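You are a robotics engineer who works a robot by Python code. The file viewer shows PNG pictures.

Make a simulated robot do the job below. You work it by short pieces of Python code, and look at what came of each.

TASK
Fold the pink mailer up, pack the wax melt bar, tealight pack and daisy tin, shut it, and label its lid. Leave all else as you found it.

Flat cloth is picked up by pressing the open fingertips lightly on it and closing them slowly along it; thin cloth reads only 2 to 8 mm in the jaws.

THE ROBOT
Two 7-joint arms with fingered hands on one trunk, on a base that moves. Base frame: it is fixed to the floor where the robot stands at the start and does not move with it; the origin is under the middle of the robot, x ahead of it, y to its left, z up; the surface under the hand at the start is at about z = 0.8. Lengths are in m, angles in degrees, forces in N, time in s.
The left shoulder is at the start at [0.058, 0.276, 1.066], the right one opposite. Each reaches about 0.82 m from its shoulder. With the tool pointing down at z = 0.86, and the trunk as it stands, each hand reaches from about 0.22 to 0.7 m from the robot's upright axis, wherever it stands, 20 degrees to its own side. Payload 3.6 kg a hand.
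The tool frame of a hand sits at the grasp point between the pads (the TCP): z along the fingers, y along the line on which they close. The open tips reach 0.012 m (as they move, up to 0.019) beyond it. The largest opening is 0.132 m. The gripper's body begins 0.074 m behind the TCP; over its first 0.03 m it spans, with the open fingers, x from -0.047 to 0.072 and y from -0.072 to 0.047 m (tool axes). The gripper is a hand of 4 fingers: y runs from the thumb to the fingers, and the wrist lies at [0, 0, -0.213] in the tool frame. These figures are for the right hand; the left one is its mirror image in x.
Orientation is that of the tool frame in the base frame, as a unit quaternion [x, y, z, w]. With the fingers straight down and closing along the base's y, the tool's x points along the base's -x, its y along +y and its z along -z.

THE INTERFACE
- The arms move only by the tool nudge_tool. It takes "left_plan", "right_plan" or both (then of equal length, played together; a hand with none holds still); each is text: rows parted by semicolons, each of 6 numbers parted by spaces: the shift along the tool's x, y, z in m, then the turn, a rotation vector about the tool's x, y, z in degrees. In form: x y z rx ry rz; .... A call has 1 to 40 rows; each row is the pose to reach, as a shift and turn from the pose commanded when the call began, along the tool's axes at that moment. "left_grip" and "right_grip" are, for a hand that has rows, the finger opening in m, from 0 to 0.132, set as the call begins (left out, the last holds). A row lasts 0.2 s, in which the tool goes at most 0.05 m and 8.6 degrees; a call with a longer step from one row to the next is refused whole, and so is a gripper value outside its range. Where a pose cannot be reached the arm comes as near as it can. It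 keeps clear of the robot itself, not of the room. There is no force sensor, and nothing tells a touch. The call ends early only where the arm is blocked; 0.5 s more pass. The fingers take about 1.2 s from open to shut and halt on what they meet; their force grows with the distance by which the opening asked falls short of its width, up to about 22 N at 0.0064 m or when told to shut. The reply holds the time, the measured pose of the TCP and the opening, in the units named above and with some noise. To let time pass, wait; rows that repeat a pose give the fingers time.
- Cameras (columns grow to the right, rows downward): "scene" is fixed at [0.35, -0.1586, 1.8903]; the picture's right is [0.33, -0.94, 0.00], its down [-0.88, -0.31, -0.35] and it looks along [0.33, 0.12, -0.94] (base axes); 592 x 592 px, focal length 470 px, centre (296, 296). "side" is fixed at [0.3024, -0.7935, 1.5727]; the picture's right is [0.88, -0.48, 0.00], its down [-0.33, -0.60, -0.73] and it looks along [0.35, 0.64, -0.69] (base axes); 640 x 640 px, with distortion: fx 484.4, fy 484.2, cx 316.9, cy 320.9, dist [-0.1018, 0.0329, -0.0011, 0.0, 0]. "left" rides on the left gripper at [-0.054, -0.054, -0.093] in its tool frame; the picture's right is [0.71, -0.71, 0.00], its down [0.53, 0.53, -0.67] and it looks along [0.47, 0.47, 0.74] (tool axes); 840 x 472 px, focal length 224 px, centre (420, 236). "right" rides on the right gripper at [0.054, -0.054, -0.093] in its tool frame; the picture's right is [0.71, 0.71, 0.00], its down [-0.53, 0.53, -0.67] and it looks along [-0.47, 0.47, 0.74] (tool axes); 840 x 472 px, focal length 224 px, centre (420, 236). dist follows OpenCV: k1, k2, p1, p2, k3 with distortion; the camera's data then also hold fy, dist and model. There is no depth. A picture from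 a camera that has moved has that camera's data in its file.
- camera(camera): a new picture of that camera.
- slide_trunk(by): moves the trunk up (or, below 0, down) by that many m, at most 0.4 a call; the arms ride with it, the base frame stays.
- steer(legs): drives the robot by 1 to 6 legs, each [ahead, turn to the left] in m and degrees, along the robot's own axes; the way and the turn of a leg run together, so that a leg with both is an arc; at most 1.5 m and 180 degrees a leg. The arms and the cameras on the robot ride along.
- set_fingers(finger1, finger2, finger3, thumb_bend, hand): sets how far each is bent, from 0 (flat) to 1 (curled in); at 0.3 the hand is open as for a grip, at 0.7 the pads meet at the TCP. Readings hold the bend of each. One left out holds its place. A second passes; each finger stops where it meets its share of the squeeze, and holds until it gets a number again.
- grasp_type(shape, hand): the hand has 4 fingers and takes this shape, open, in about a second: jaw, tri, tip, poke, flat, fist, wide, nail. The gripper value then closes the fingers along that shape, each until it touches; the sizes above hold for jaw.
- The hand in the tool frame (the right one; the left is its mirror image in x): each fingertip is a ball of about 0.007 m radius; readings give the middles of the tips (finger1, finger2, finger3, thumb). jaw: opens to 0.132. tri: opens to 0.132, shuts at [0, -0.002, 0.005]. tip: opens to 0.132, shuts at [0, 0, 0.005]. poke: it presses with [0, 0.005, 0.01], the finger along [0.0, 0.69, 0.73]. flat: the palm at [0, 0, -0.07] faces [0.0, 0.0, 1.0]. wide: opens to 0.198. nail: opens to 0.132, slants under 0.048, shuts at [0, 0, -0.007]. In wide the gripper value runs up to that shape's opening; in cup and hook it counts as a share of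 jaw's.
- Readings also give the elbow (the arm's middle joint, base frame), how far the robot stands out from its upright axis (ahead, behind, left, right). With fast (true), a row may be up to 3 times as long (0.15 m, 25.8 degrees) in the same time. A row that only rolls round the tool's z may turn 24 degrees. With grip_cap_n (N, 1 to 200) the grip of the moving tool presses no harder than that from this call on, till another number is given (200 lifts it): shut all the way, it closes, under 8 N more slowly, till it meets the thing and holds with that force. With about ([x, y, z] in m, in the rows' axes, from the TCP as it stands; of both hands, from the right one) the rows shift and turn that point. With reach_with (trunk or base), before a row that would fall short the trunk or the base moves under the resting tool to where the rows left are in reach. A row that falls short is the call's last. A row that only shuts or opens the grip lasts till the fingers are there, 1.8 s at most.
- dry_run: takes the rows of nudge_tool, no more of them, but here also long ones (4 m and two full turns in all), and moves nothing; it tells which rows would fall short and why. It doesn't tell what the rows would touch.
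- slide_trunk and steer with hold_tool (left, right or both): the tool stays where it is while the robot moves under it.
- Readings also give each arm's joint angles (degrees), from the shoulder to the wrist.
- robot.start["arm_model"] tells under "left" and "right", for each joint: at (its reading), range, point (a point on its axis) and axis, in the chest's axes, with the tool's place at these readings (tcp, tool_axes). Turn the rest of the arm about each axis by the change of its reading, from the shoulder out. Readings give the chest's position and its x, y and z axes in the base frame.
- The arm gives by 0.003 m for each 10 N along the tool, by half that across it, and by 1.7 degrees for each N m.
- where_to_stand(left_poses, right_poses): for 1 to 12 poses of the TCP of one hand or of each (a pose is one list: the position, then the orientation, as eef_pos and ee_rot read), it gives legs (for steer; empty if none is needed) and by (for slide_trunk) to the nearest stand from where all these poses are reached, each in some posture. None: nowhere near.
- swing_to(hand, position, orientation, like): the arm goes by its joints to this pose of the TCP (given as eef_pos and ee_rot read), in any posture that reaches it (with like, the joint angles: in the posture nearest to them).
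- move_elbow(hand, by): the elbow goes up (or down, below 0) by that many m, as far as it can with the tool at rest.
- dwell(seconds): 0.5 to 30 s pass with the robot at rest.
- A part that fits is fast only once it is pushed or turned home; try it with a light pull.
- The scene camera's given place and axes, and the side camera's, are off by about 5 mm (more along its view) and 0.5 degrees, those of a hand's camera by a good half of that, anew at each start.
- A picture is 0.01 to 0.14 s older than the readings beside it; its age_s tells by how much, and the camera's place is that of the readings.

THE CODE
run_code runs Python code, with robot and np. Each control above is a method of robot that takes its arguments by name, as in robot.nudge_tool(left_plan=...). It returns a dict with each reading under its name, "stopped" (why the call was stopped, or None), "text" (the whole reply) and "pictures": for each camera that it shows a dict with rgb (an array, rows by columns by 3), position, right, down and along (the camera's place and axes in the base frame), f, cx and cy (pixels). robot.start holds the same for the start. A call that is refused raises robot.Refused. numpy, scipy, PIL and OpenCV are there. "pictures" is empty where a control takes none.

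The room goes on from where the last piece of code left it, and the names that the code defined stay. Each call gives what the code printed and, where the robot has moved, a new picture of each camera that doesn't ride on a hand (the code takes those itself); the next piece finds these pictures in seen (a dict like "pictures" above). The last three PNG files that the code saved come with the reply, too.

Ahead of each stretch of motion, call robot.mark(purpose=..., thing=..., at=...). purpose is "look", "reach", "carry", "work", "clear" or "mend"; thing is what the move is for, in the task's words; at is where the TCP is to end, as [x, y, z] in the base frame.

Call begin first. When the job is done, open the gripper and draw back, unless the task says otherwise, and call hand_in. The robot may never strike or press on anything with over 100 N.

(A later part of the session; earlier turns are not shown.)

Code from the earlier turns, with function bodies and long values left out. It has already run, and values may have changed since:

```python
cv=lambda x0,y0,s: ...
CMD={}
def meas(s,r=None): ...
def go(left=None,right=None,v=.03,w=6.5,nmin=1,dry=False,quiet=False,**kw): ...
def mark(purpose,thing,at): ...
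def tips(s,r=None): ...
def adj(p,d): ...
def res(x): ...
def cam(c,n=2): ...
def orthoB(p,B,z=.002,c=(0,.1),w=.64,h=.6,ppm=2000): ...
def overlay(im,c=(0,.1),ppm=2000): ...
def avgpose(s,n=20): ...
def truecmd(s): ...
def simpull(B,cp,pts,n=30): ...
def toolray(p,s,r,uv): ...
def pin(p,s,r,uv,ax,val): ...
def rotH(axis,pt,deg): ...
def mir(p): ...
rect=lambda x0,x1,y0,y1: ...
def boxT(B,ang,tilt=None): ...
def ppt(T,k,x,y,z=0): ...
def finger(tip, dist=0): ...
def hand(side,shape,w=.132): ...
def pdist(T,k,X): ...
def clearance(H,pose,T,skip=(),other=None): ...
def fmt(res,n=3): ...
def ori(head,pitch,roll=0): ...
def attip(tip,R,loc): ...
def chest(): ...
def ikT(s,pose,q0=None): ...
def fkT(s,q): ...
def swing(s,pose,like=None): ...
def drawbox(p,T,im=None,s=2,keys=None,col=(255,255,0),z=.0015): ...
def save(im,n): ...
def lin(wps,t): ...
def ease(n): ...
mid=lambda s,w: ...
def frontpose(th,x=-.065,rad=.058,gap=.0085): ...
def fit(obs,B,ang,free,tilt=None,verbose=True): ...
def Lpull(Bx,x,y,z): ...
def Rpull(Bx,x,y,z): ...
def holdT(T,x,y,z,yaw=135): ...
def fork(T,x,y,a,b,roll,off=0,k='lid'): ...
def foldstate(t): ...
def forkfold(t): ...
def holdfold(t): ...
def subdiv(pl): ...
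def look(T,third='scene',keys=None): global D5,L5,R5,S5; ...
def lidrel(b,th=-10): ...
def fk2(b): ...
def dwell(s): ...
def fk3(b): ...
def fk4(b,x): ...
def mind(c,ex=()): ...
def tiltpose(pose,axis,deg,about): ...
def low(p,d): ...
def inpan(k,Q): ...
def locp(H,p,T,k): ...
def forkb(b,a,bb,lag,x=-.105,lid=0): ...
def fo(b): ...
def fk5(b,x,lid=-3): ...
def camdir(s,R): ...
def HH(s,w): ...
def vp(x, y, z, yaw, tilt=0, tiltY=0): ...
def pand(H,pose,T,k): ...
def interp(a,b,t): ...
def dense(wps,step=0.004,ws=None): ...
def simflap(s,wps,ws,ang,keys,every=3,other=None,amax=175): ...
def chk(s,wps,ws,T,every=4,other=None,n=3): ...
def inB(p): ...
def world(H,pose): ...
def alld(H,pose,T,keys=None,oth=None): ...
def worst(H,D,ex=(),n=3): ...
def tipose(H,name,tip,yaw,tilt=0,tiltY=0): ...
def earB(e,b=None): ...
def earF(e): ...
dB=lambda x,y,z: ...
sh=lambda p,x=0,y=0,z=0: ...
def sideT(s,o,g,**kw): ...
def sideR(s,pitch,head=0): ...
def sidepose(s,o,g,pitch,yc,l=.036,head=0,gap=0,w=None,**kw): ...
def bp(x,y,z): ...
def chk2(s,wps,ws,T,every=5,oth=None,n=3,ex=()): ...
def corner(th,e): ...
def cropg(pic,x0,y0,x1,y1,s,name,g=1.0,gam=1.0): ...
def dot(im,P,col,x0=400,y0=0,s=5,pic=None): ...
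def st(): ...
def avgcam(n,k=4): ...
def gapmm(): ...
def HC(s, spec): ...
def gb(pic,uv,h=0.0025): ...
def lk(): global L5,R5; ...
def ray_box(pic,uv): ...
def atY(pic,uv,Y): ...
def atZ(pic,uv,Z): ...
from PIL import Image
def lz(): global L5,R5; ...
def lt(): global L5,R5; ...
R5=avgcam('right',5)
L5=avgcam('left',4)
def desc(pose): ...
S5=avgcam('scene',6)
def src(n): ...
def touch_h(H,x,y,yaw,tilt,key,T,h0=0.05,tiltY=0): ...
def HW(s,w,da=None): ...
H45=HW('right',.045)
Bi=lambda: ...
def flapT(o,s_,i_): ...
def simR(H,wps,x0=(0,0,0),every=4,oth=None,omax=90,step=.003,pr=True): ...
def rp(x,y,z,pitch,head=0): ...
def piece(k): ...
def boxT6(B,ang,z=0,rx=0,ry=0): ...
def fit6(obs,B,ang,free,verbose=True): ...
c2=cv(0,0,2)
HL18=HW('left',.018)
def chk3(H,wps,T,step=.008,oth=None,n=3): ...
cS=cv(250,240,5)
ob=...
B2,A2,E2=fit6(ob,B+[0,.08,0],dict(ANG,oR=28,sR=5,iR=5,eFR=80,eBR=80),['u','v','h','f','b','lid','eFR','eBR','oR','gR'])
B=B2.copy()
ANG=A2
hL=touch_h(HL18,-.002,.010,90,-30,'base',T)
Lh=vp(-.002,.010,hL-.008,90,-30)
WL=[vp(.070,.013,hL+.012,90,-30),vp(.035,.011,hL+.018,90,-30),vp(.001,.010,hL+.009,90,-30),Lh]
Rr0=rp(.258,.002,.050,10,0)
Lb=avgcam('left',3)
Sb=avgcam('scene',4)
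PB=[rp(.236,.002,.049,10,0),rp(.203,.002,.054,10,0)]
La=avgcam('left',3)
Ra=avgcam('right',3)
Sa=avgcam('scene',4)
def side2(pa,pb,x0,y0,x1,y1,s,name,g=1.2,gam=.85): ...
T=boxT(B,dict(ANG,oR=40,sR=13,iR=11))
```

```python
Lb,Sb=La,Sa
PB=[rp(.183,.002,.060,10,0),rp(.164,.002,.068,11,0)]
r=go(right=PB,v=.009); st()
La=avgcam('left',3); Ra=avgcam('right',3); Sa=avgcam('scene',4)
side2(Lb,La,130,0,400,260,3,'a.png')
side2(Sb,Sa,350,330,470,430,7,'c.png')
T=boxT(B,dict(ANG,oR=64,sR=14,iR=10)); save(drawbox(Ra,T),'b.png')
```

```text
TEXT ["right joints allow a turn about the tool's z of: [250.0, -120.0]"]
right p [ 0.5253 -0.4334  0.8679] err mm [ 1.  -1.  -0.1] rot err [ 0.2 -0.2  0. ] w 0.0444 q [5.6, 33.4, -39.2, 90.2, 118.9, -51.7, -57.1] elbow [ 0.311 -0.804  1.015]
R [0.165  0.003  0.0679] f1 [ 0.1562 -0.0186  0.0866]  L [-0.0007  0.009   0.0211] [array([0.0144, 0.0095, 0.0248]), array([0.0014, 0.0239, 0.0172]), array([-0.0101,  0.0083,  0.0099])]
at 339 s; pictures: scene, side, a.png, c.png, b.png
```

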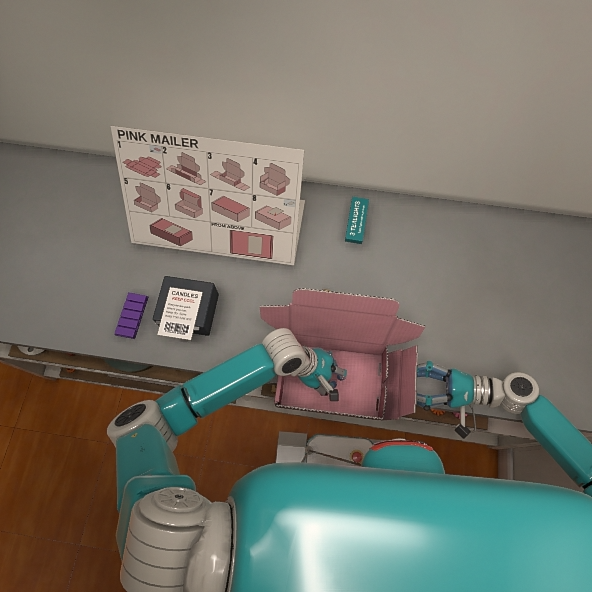

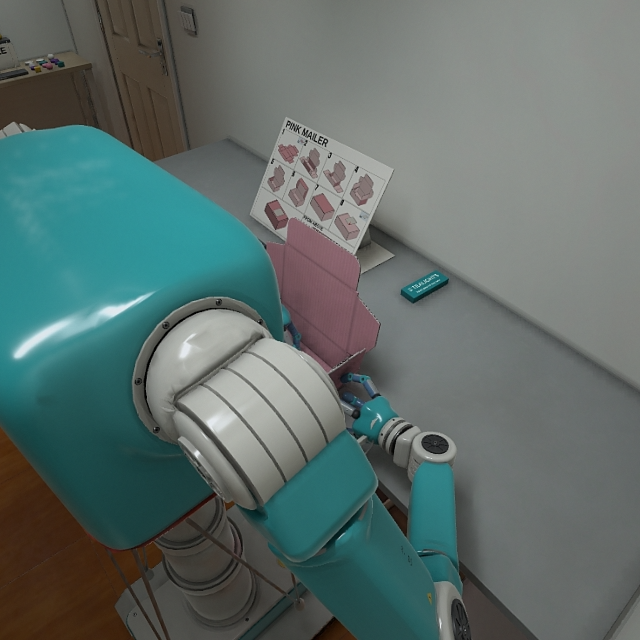

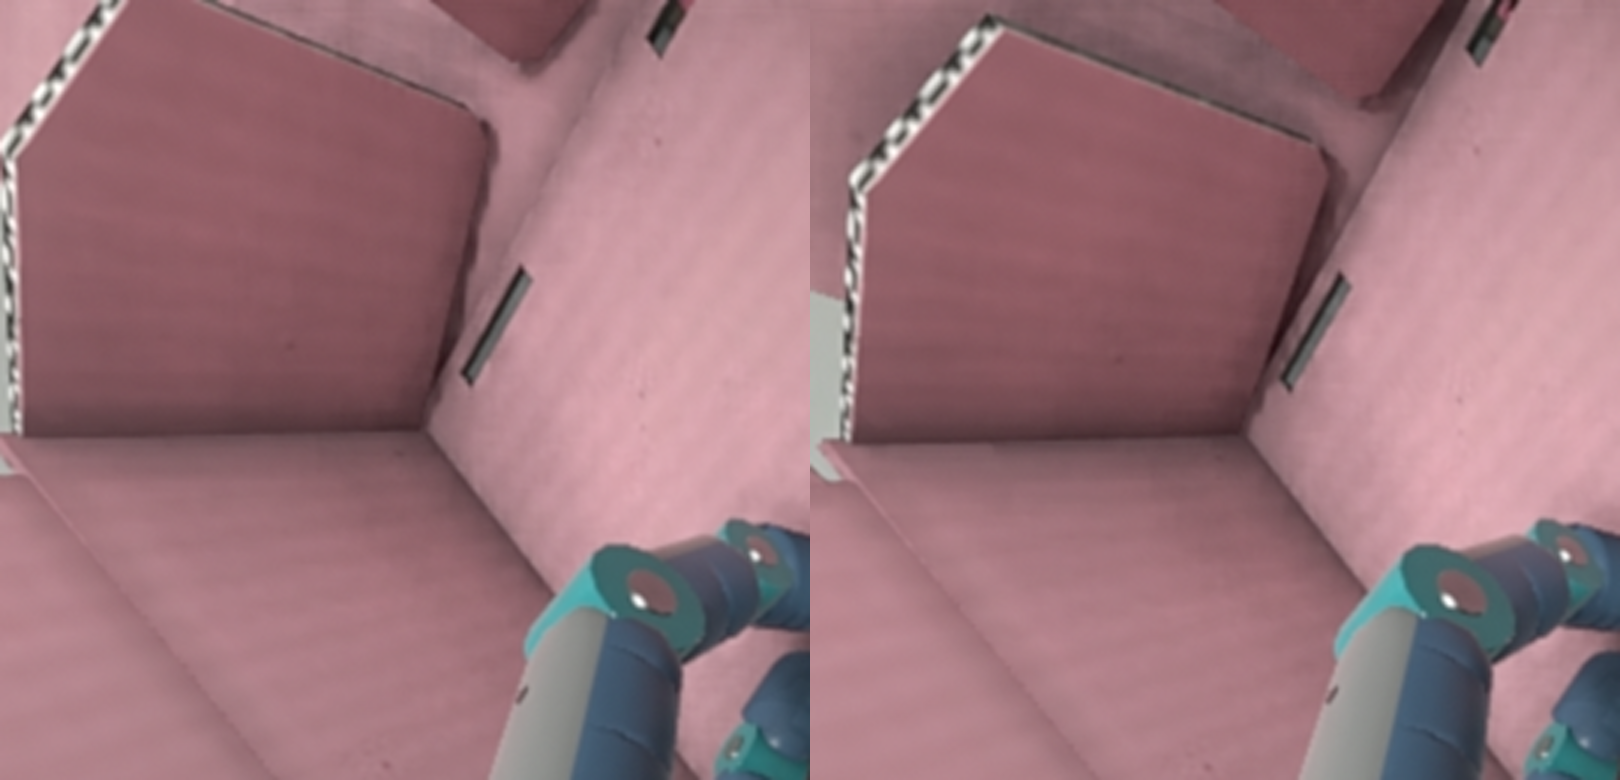

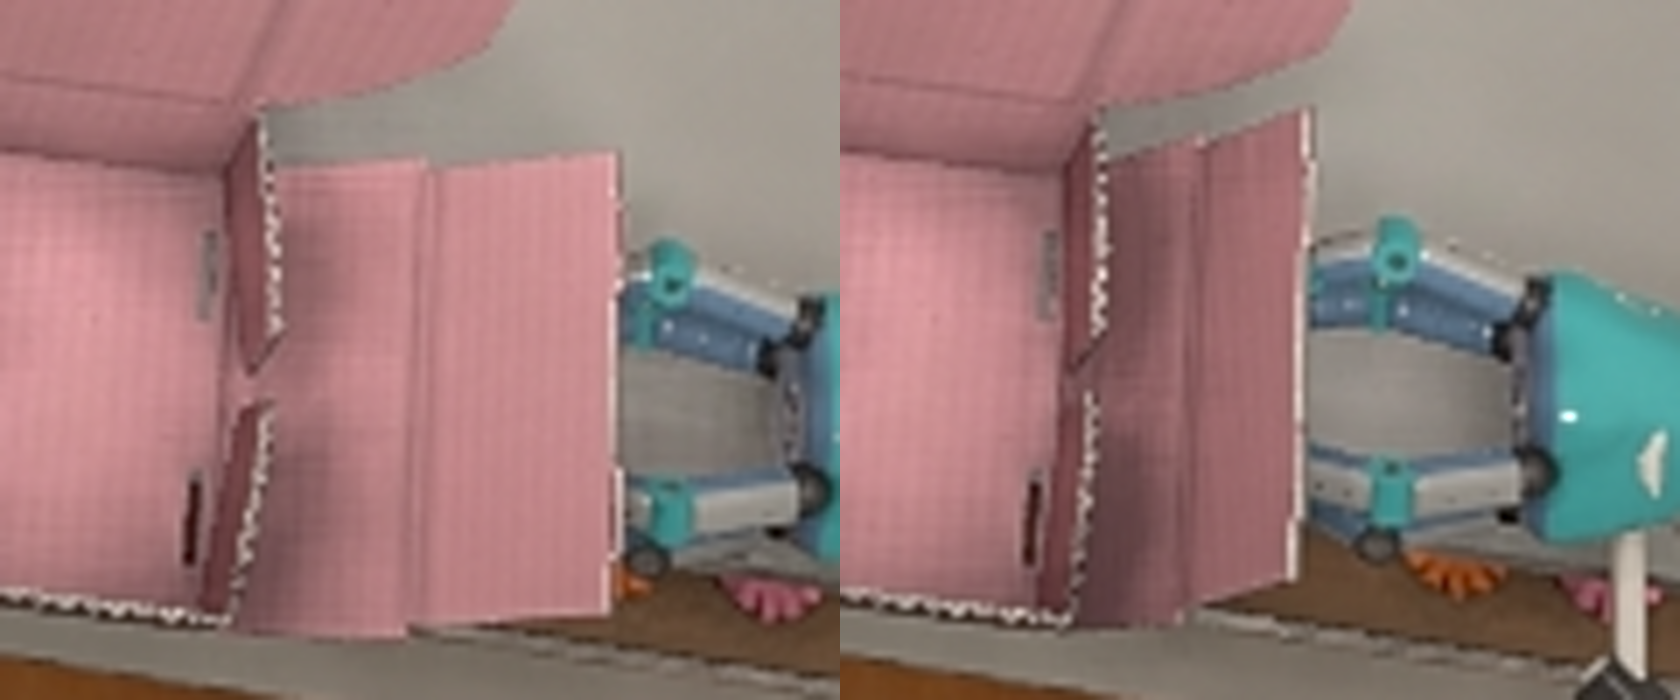

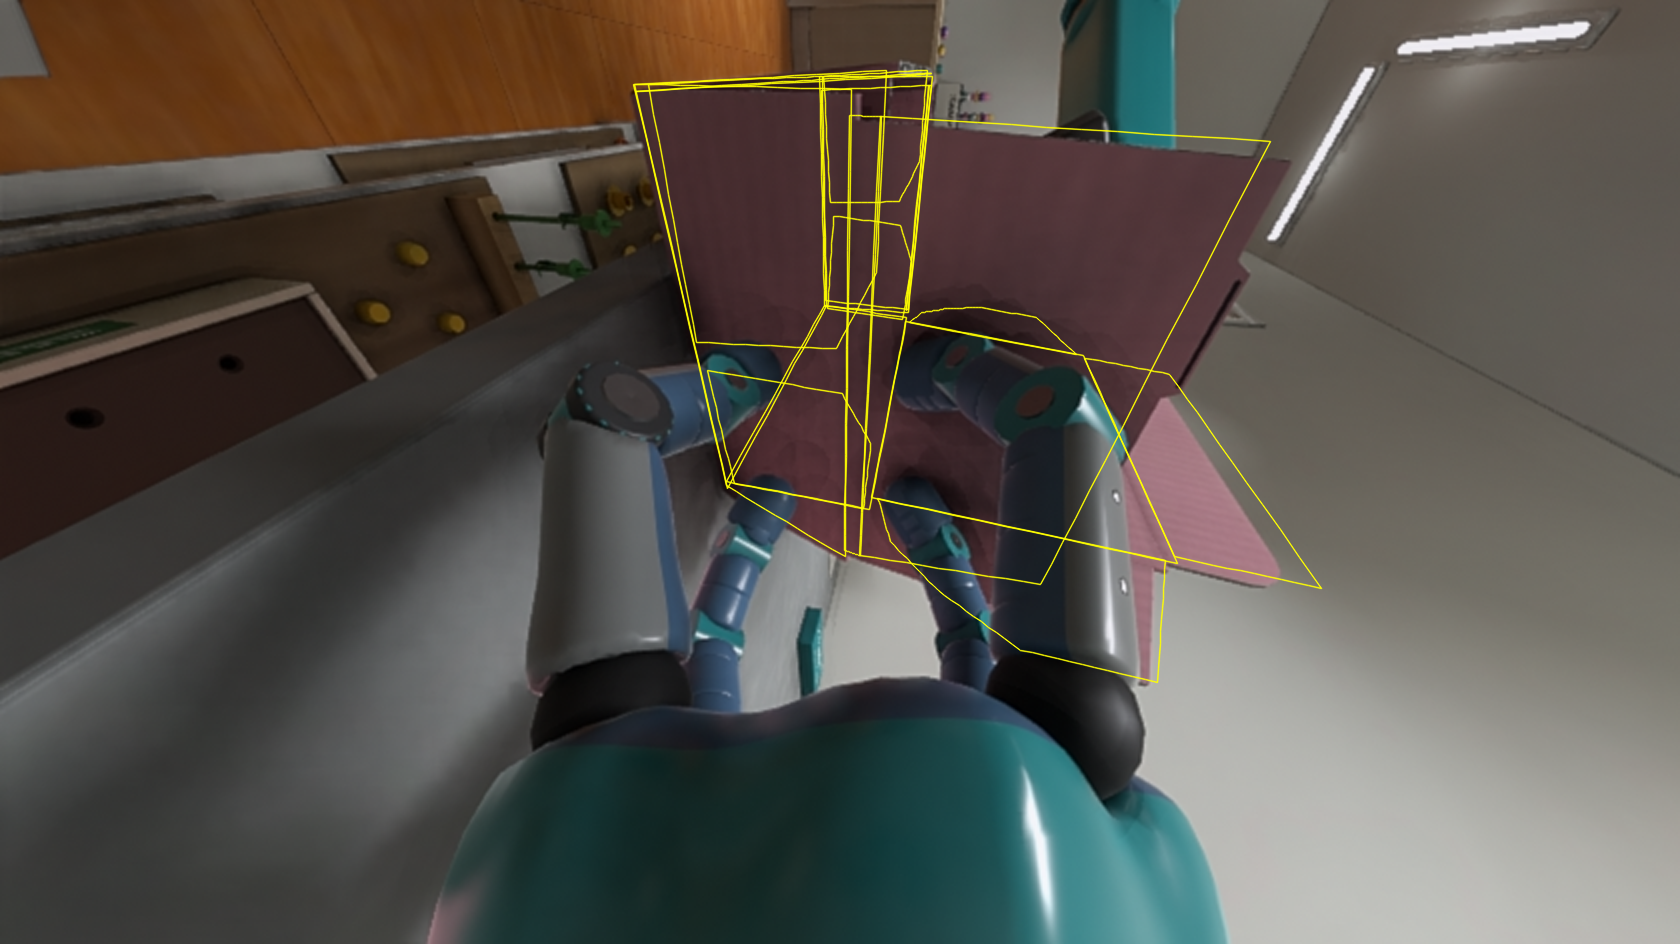

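```python
def ltp(x,h,pitch,w=.045,y=.001):
    d=(w/2+.007)*.7071; p=np.radians(pitch); z=np.array([-np.cos(p),-np.sin(p)]); up=np.array([-np.sin(p),np.cos(p)])
    t=np.array([x,h])-.005*z+d*up; return rp(t[0],y,t[1],pitch,0)
ANG.update(eFR=90,eBR=90,b=84.5,f=86)
PC=[ltp(.140,.056,12),ltp(.125,.060,16),ltp(.123,.061,35),ltp(.123,.061,55),ltp(.123,.061,72)]
o=simR(H45,[CMD['right']]+PC,x0=(66,7,5),every=3,oth=(HL18,meas('left')),omax=90.5)
q=None
for p in PC:
    q,e,el=ikT('right',p,q); print(np.round(q),round(e,4),el.round(2))
```

```text
0.11 [0.161 0.002 0.069] [66. 17. 12.] f1tip@iR(14,-19) f2tip@iR(14,23) | [(31, 'f3p', 'table'), (36, 'f2tip', 'eBR')]  L:(93, 'oR')
0.44 [0.154 0.002 0.072] [70. 18. 12.] f1tip@iR(15,-19) f2tip@iR(15,22) | [(31, 'f2tip', 'eBR'), (32, 'f1tip', 'eFR')]  L:(93, 'oR')
0.78 [0.146 0.001 0.075] [74. 22. 15.] f1tip@iR(16,-20) f2tip@iR(16,22) | [(24, 'f3tip', 'eBR'), (24, 'thtip', 'eFR')]  L:(90, 'iR')
1.00 [0.141 0.001 0.077] [75. 26. 19.] f1tip@iR(18,-20) f2tip@iR(18,22) | [(19, 'f3tip', 'eBR'), (19, 'thtip', 'eFR')]  L:(79, 'iR')
1.17 [0.138 0.001 0.078] [76. 26. 19.] f3tip@oR(59,22) thtip@oR(59,-20) f1tip@iR(18,-20) f2tip@iR(18,22) | [(17, 'f3tip', 'eBR'), (17, 'thtip', 'eFR')]  L:(75, 'iR')
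1.67 [0.13  0.001 0.08 ] [84. 21. 16.] f3tip@oR(58,22) thtip@oR(58,-20) f1tip@iR(18,-20) f2tip@iR(18,22) | [(9, 'f3tip', 'eBR'), (9, 'thtip', 'eFR')]  L:(67, 'iR')
2.00 [0.124 0.001 0.081] [88. 17. 13.] f3tip@oR(59,22) thtip@oR(59,-20) f1tip@iR(19,-20) f2tip@iR(19,22) | [(4, 'f3tip', 'eBR'), (4, 'thtip', 'eFR')]  L:(62, 'iR')
2.08 [0.123 0.001 0.081] [89. 19. 14.] f3tip@oR(59,22) thtip@oR(59,-20) f1tip@iR(19,-20) f2tip@iR(19,22) | [(4, 'f3tip', 'eBR'), (4, 'thtip', 'eFR')]  L:(59, 'iR')
2.33 [0.121 0.001 0.081] [89. 23. 17.] f3tip@oR(59,22) thtip@oR(59,-20) f1tip@iR(18,-20) f2tip@iR(18,22) | [(3, 'f3tip', 'eBR'), (3, 'thtip', 'eFR')]  L:(50, 'iR')
2.58 [0.119 0.001 0.081] [90. 28. 20.] f3tip@oR(59,22) thtip@oR(59,-20) f1tip@iR(18,-20) f2tip@iR(18,22) | [(3, 'f3tip', 'eBR'), (3, 'thtip', 'eFR')]  L:(43, 'iR')
2.83 [0.117 0.001 0.081] [90. 32. 23.] f3tip@oR(59,22) thtip@oR(59,-20) f1tip@iR(18,-20) f2tip@iR(18,22) | [(2, 'f3tip', 'eBR'), (2, 'thtip', 'eFR')]  L:(39, 'iR')
3.00 [0.115 0.001 0.081] [90. 34. 25.] f3tip@oR(59,22) thtip@oR(59,-20) f1tip@iR(18,-20) f2tip@iR(18,22) | [(2, 'f3tip', 'eBR'), (2, 'thtip', 'eFR')]  L:(37, 'iR')
3.08 [0.115 0.001 0.081] [90. 36. 26.] f3tip@oR(59,22) thtip@oR(59,-20) f1tip@iR(18,-20) f2tip@iR(18,22) | [(2, 'f3tip', 'eBR'), (2, 'thtip', 'eFR')]  L:(37, 'iR')
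3.33 [0.113 0.001 0.08 ] [90. 41. 30.] f3tip@oR(59,22) thtip@oR(59,-20) f1tip@iR(18,-20) f2tip@iR(18,22) | [(2, 'f3tip', 'eBR'), (2, 'thtip', 'eFR')]  L:(28, 'iR')
3.58 [0.111 0.001 0.079] [90. 45. 35.] f3tip@oR(59,22) thtip@oR(59,-20) f1tip@iR(19,-20) f2tip@iR(19,22) | [(2, 'f3tip', 'eBR'), (2, 'thtip', 'eFR')]  L:(20, 'iR')
3.83 [0.11  0.001 0.078] [90. 49. 38.] f3tip@oR(59,22) thtip@oR(59,-20) f1tip@iR(19,-20) f2tip@iR(19,22) | [(2, 'f3tip', 'eBR'), (2, 'thtip', 'eFR')]  L:(13, 'iR')
4.00 [0.109 0.001 0.077] [90. 51. 40.] f3tip@oR(59,22) thtip@oR(59,-20) f1tip@iR(20,-20) f2tip@iR(20,22) | [(2, 'f3tip', 'eBR'), (2, 'thtip', 'eFR')]  L:(11, 'iR')
4.10 [0.108 0.001 0.077] [90. 53. 42.] f3tip@oR(59,22) thtip@oR(59,-20) f1tip@iR(20,-20) f2tip@iR(20,22) | [(2, 'f3tip', 'eBR'), (2, 'thtip', 'eFR')]  L:(11, 'iR')
4.40 [0.107 0.001 0.075] [90. 57. 45.] f3tip@oR(59,22) thtip@oR(59,-20) f1tip@iR(21,-20) f2tip@iR(21,22) | [(2, 'f3tip', 'eBR'), (2, 'thtip', 'eFR')]  L:(12, 'iR')
4.70 [0.106 0.001 0.074] [90. 60. 48.] f3tip@oR(59,22) thtip@oR(59,-20) f1tip@iR(22,-20) f2tip@iR(22,22) | [(2, 'f3tip', 'eBR'), (2, 'thtip', 'eFR')]  L:(13, 'iR')
5.00 [0.105 0.001 0.072] [90. 62. 52.] f3tip@oR(59,22) thtip@oR(59,-20) f1tip@iR(24,-20) f2tip@iR(24,22) | [(2, 'f3tip', 'eBR'), (2, 'thtip', 'eFR')]  L:(16, 'iR')
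[  7.  32. -42.  93. 115. -47. -52.] 0.0028 [ 0.32 -0.8   1.01]
[ 10.  34. -46.  97. 108. -42. -43.] 0.005 [ 0.33 -0.8   1.02]
[ 14.  33. -47. 108.  71. -49.  -5.] 0.0196 [ 0.36 -0.79  1.02]
[ 22.  28. -51. 112.  50. -69.  18.] 0.0093 [ 0.4  -0.76  1.02]
[ 31.  21. -57. 109.  43. -86.  29.] 0.0045 [ 0.43 -0.71  1.03]
at 339 s; pictures: none, as the robot has not moved
```

```python
PC=[ltp(.140,.056,12),ltp(.125,.060,16),ltp(.1225,.061,35)]
mark('work','right side wall of the pink mailer',PC[-1][0])
r=go(right=PC,v=.009,w=4.5); st(); print([inB(t).round(4) for t in tips('right')])
T=boxT(B,dict(ANG,oR=90,sR=34,iR=25))
look(T)
```

```text
TEXT ["right joints allow a turn about the tool's z of: [200.0, -360.0]"]
right p [ 0.5224 -0.3858  0.8808] err mm [ 0.8 -2.7 -0.2] rot err [ 0.2  0.  -0.2] w 0.044 q [23.4, 40.3, -59.6, 108.4, 75.2, -36.7, 0.5] elbow [ 0.398 -0.812  1.056]
R [0.1173 0.0017 0.0808] f1 [ 0.1018 -0.0182  0.094 ]  L [-0.0001  0.0096  0.0216] [array([0.015 , 0.0101, 0.0253]), array([0.0019, 0.0245, 0.0177]), array([-0.0112,  0.0094,  0.0096])]
[array([ 0.1018, -0.0182,  0.094 ]), array([0.1011, 0.022 , 0.0942]), array([0.1239, 0.0219, 0.0608]), array([ 0.1241, -0.0192,  0.06  ])]
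at 341 s; pictures: scene, side, a.png, b.png, c.png
```

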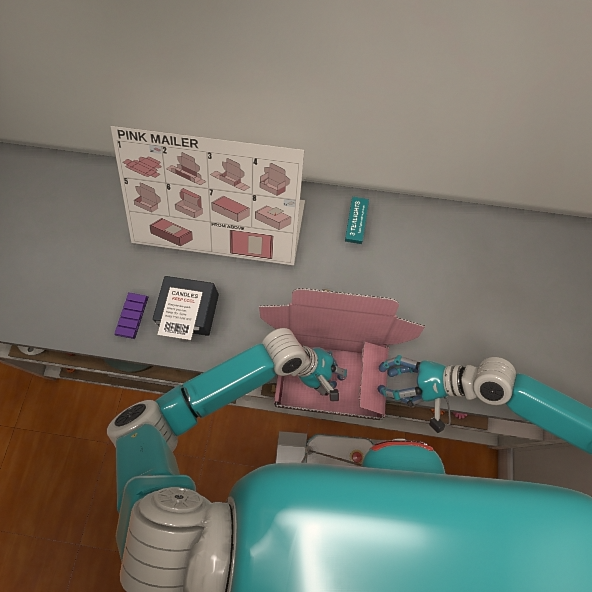

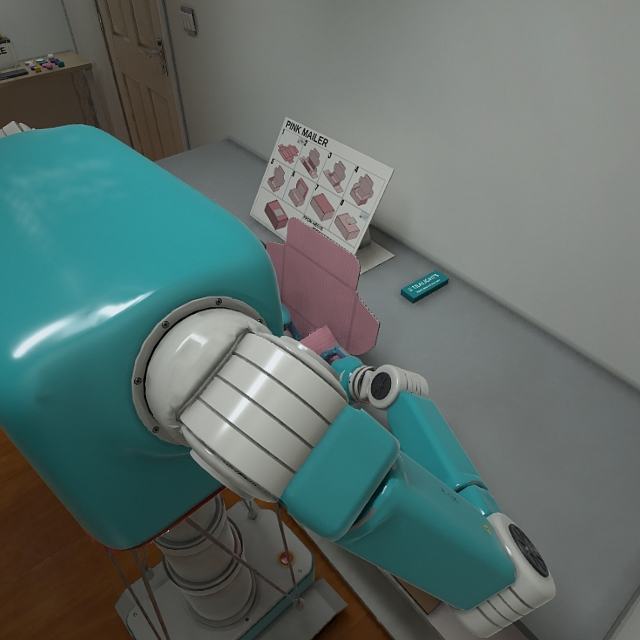

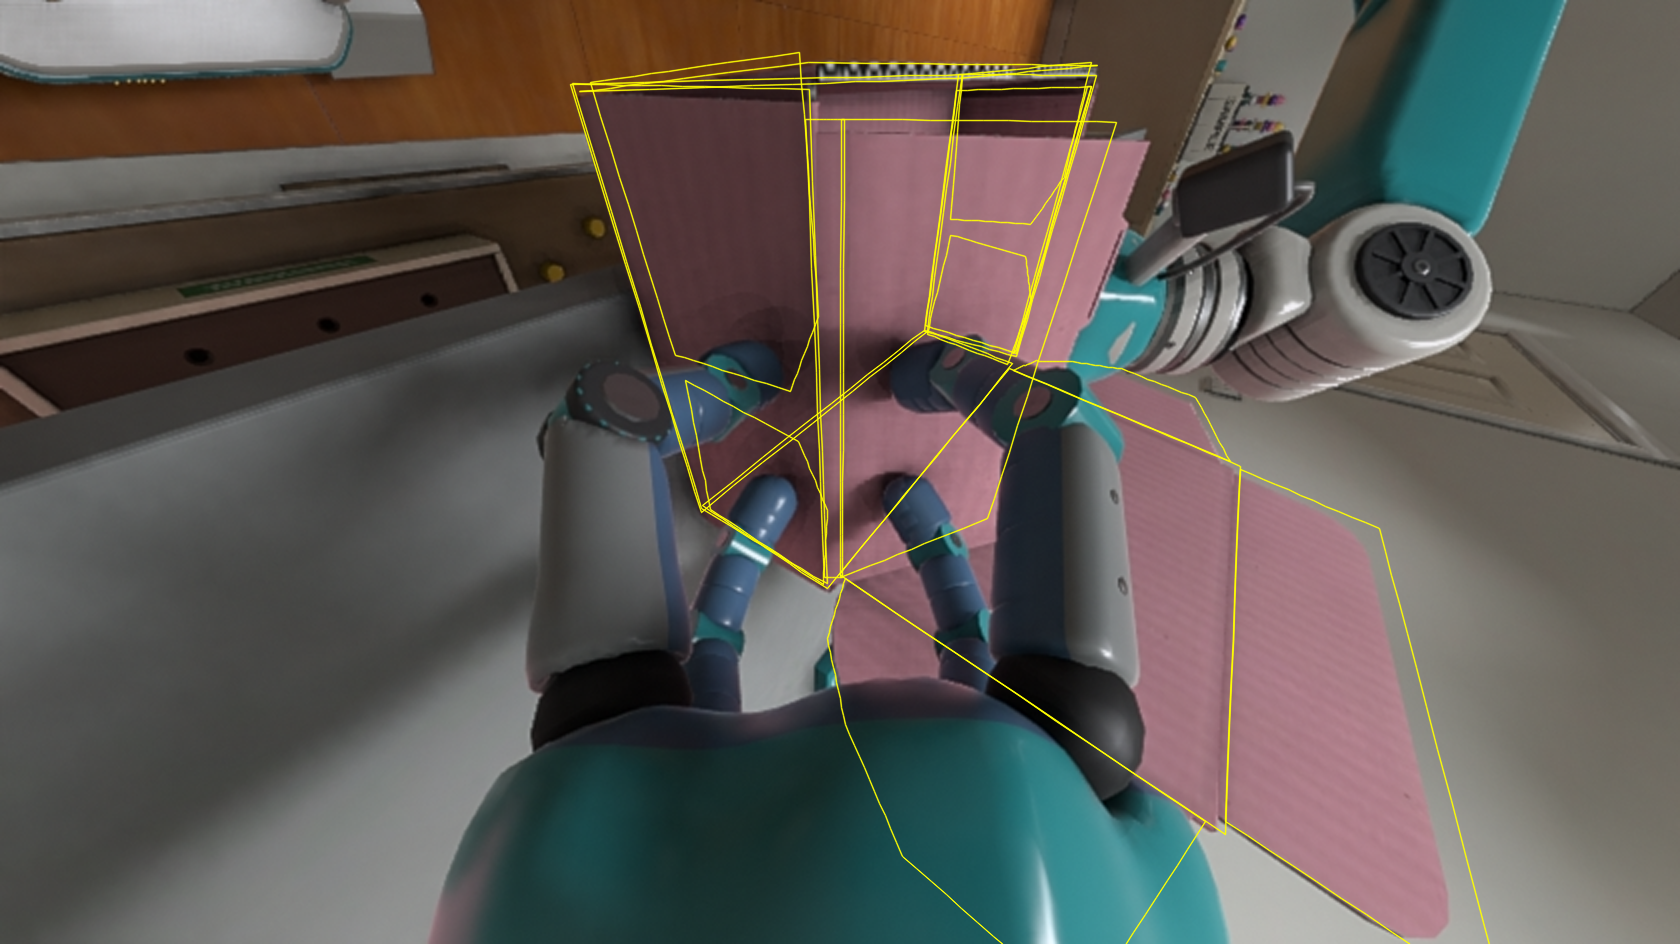

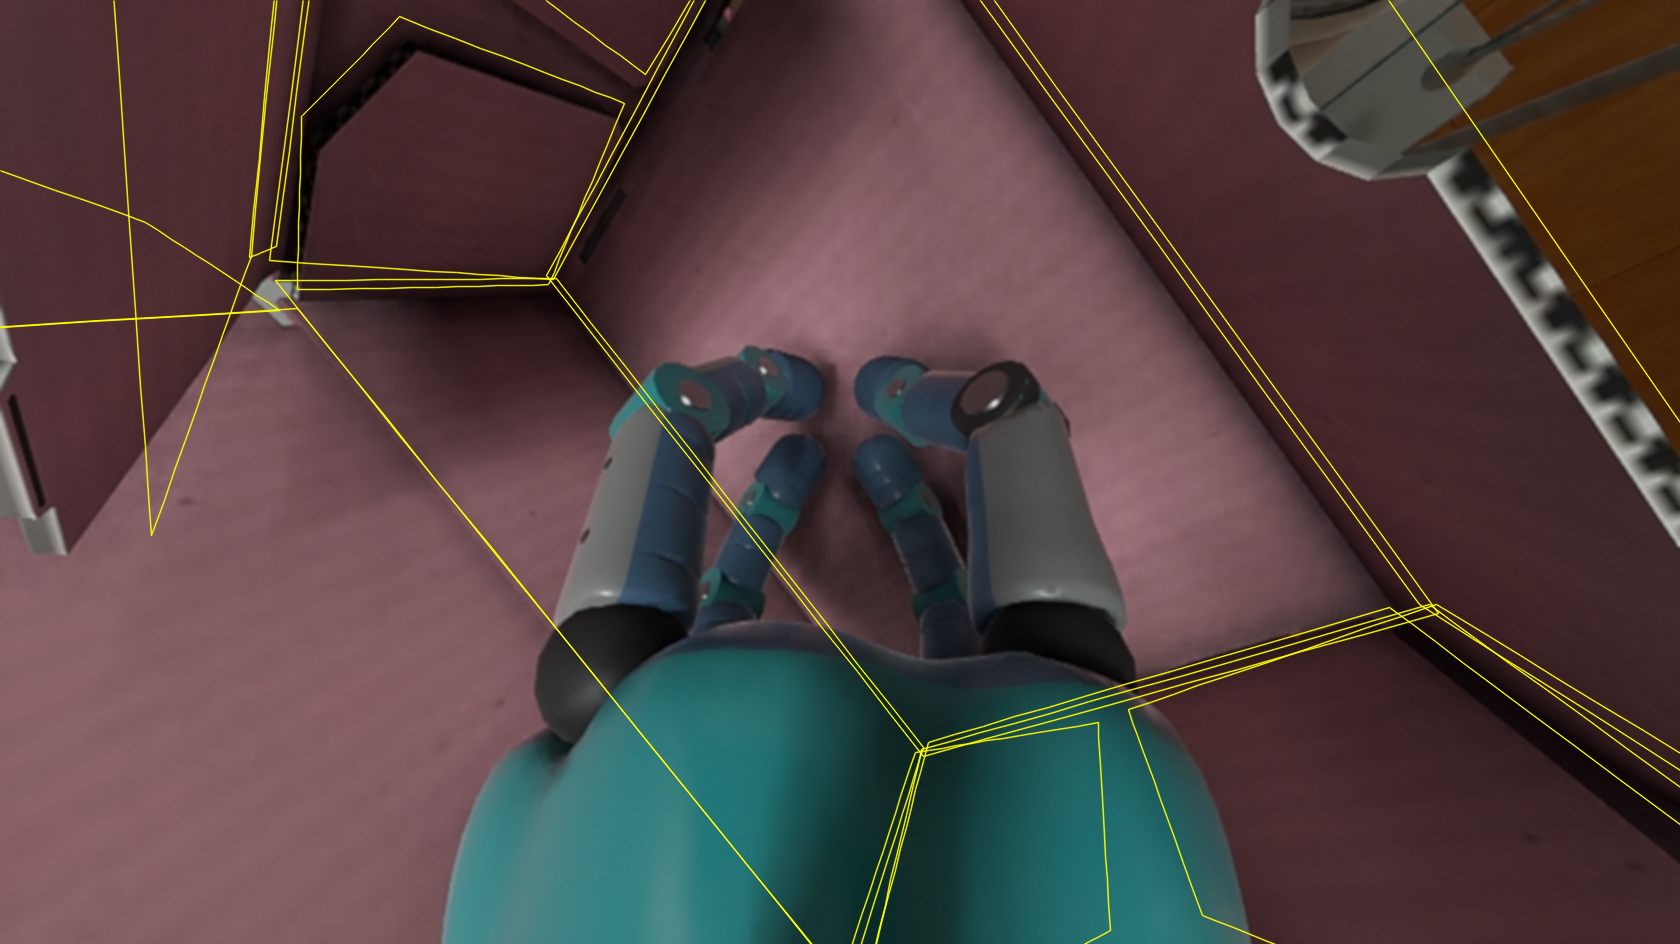

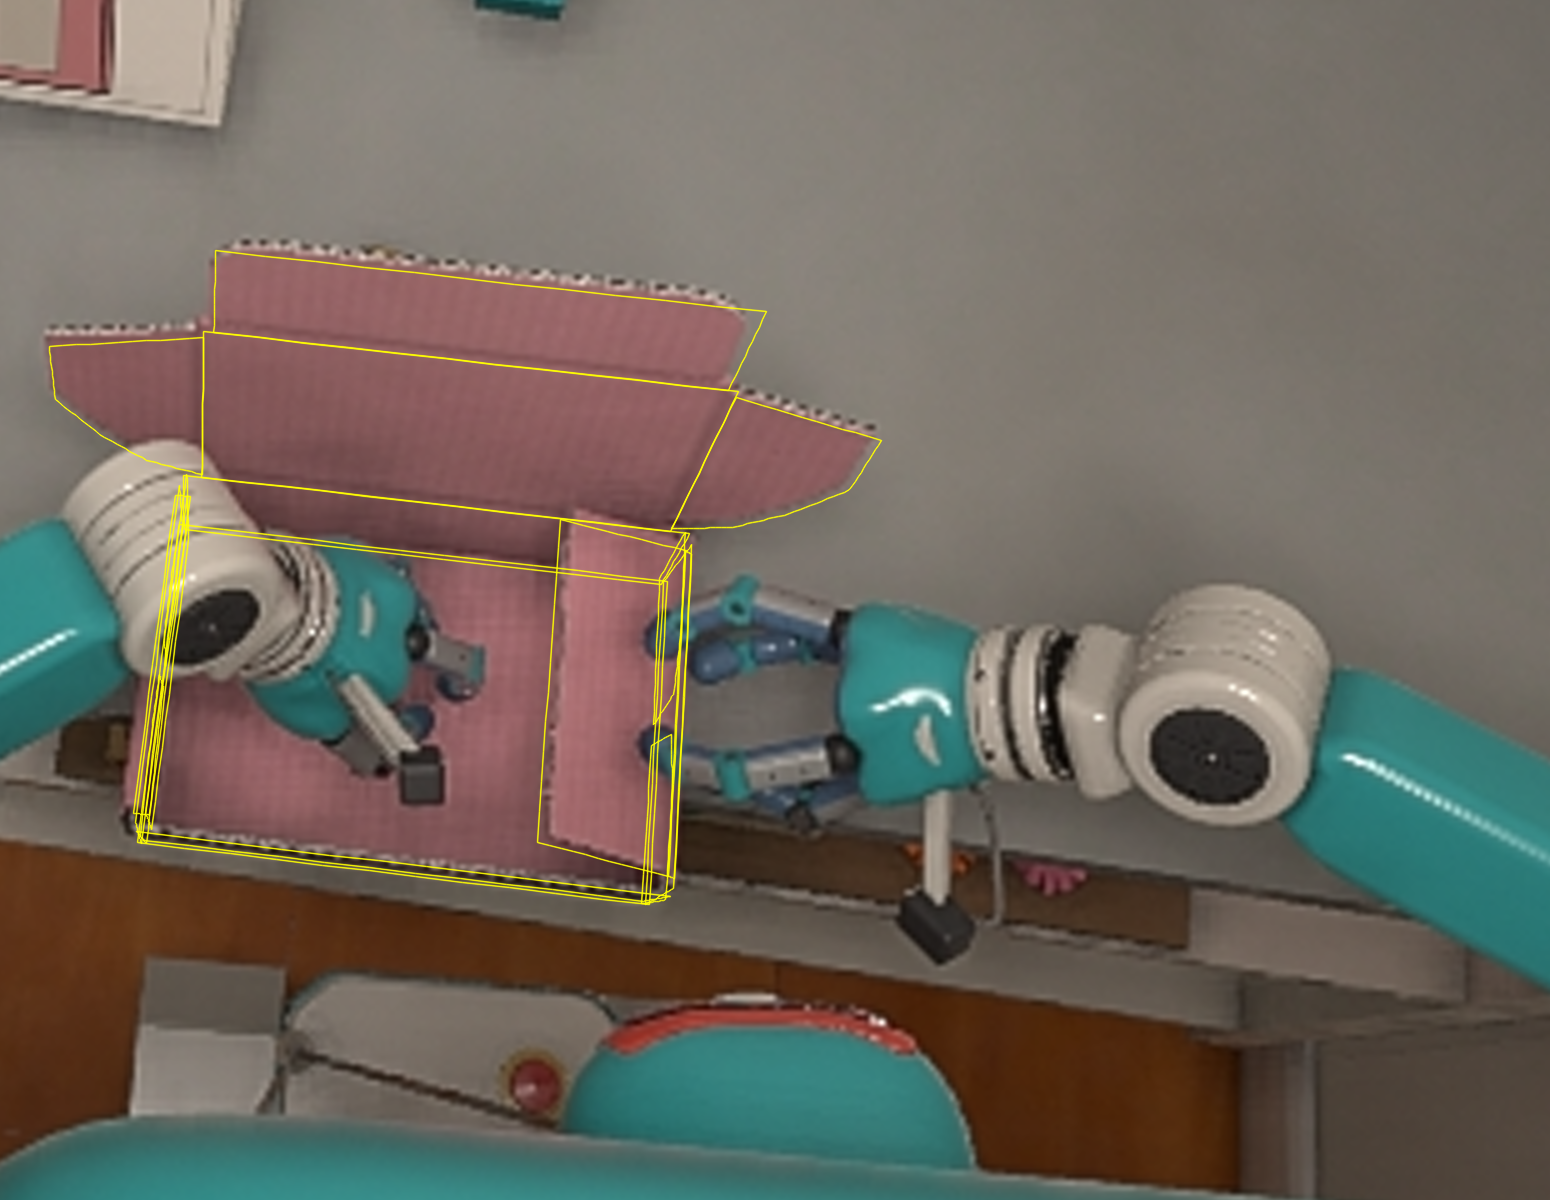

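```python
La=avgcam('left',5); Ra=avgcam('right',5)
cropg(La,90,0,390,200,5,'a.png',2.2,.7)
cropg(Ra,270,15,470,135,8,'b.png',1.4,.8)
cropg(Ra,330,220,470,320,8,'c.png',1.3,.8)
```

```text
at 341 s; pictures: a.png, b.png, c.png
```

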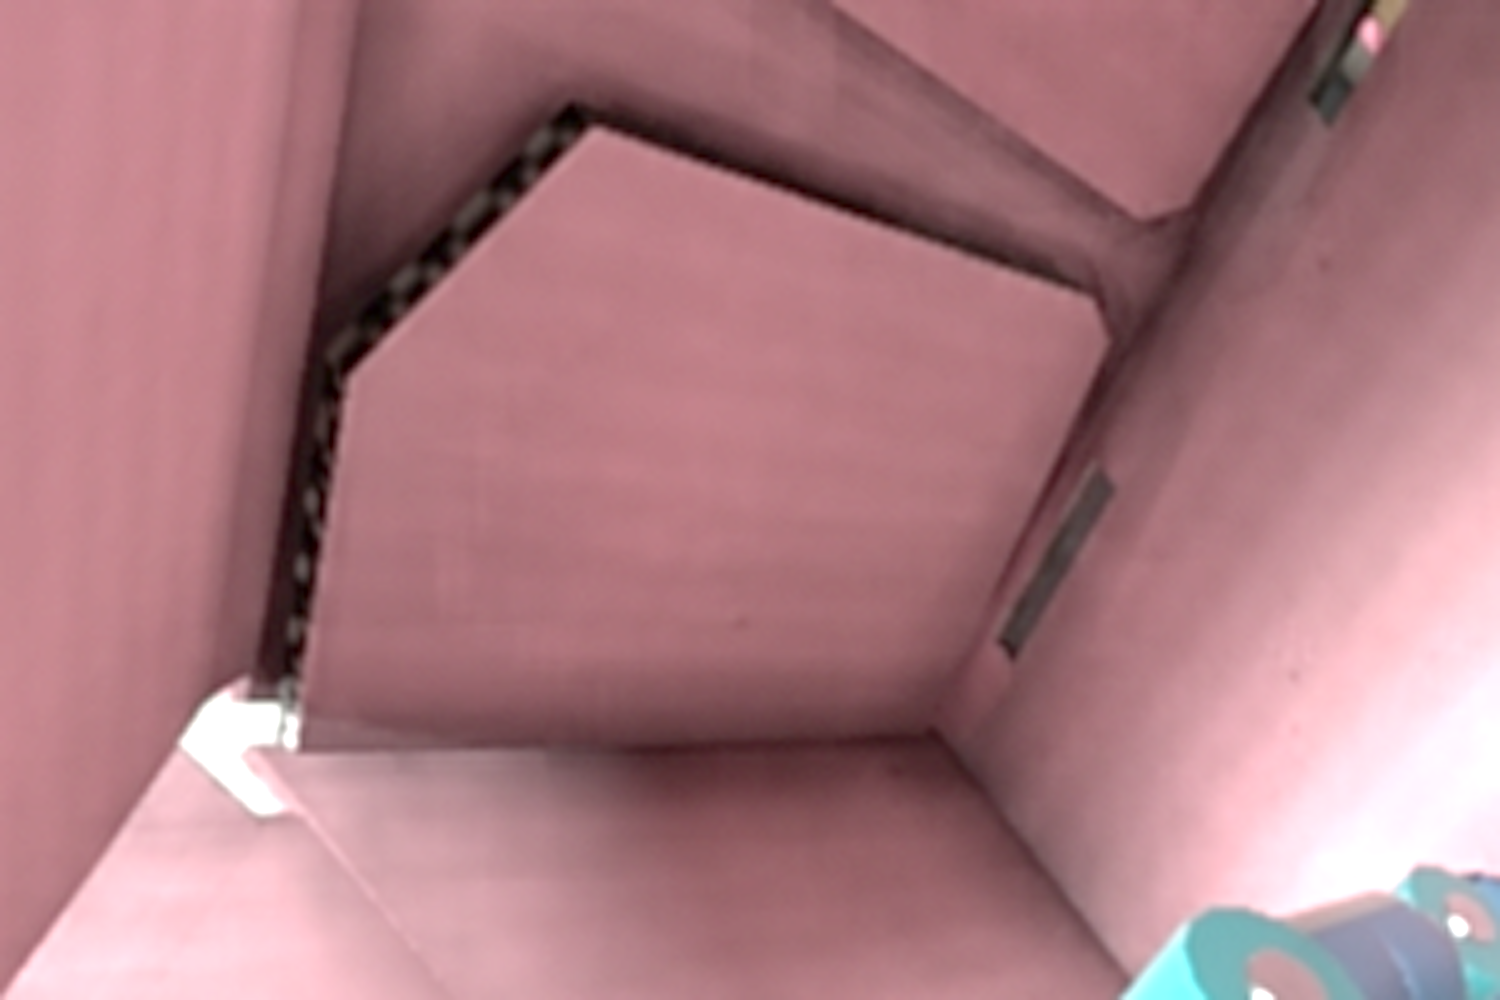

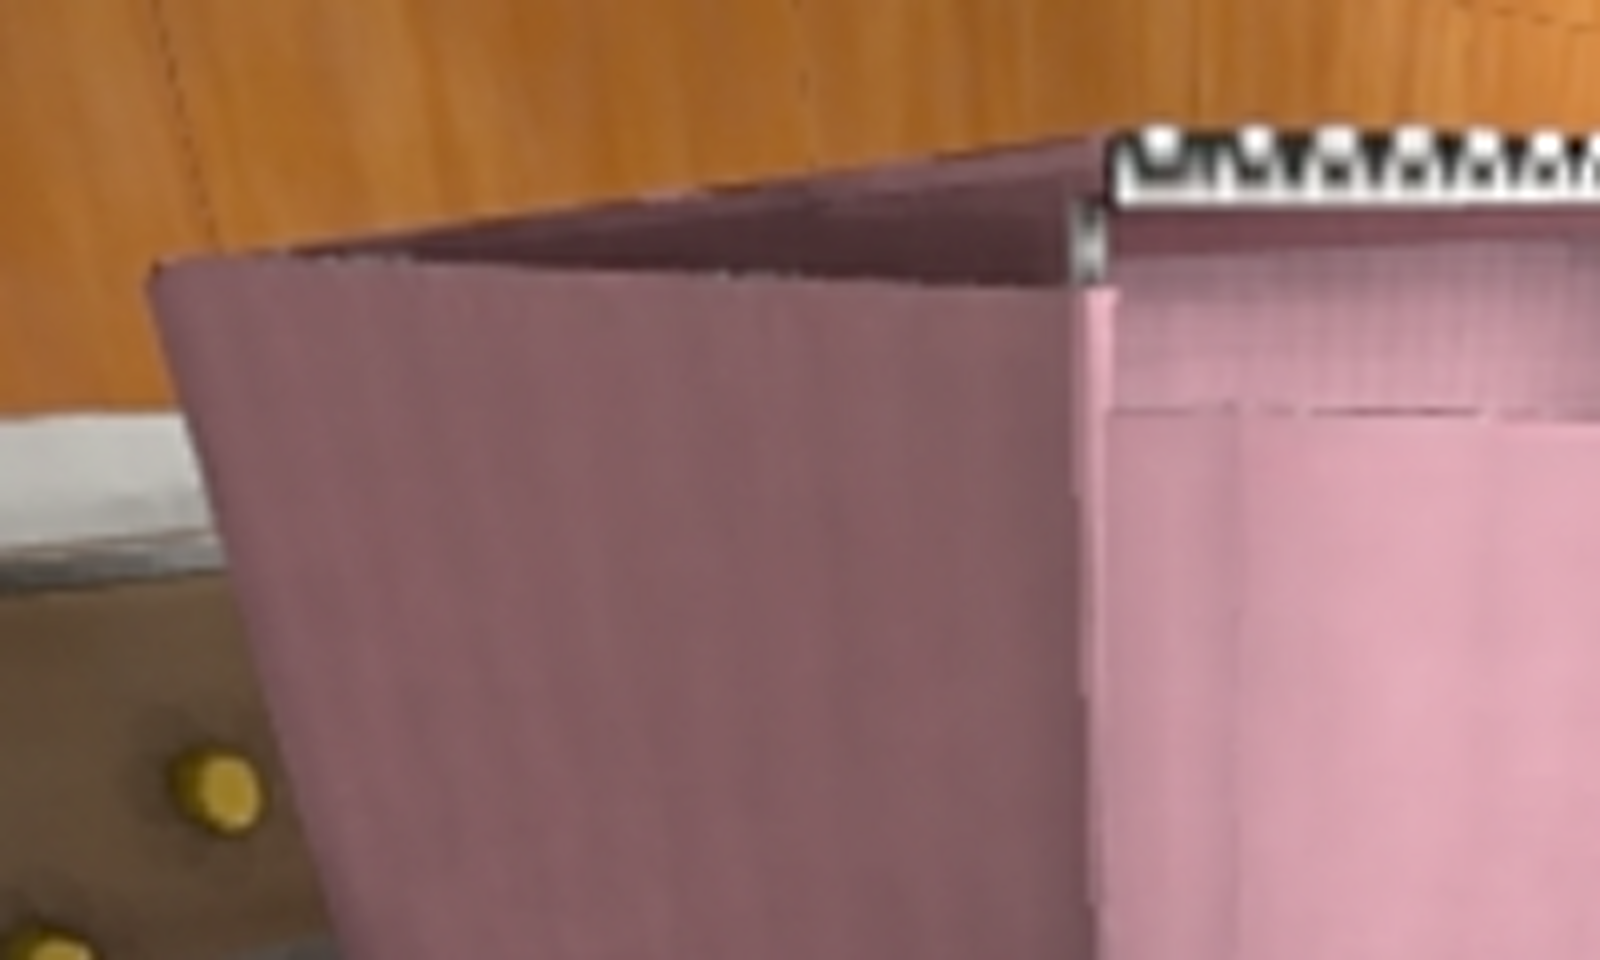

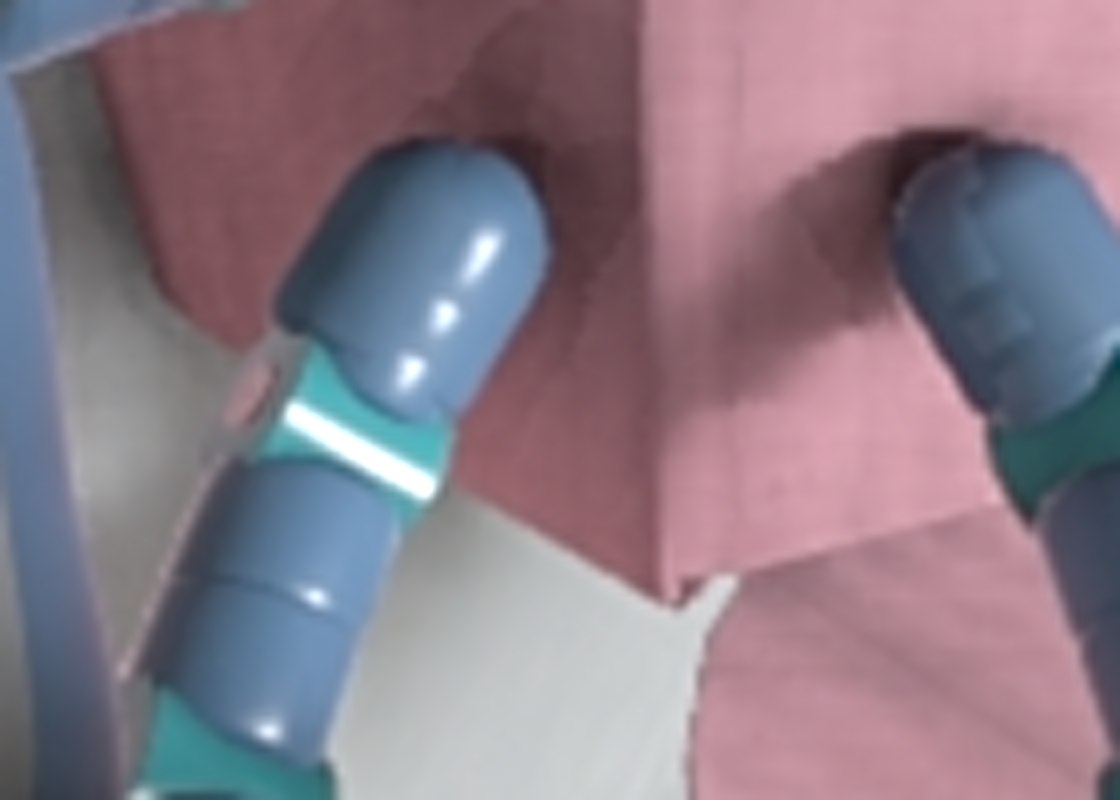

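```python
PC=[ltp(.1232,.061,55),ltp(.1232,.061,74)]
r=go(right=PC,v=.009,w=5.5); st(); print([inB(t).round(4) for t in tips('right')])
T=boxT(B,dict(ANG,oR=90,sR=62,iR=52))
look(T)
```

```text
TEXT ["right joints allow a turn about the tool's z of: [180.0, -310.0]"]
right p [ 0.5223 -0.3732  0.8745] err mm [ 1.  -0.2  2.9] rot err [ 0.5 -0.3  0.2] w 0.0447 q [41.1, 25.7, -67.6, 109.0, 48.8, -79.0, 38.4] elbow [ 0.481 -0.719  1.072]
R [0.1048 0.002  0.0745] f1 [ 0.083  -0.0195  0.0759]  L [-0.0003  0.0096  0.0218] [array([0.0148, 0.0101, 0.0255]), array([0.0018, 0.0246, 0.0179]), array([-0.0114,  0.0095,  0.0098])]
[array([ 0.083 , -0.0195,  0.0759]), array([0.0829, 0.0233, 0.0736]), array([0.1223, 0.0224, 0.063 ]), array([ 0.1232, -0.0188,  0.0625])]
at 343 s; pictures: scene, side, a.png, b.png, c.png
```

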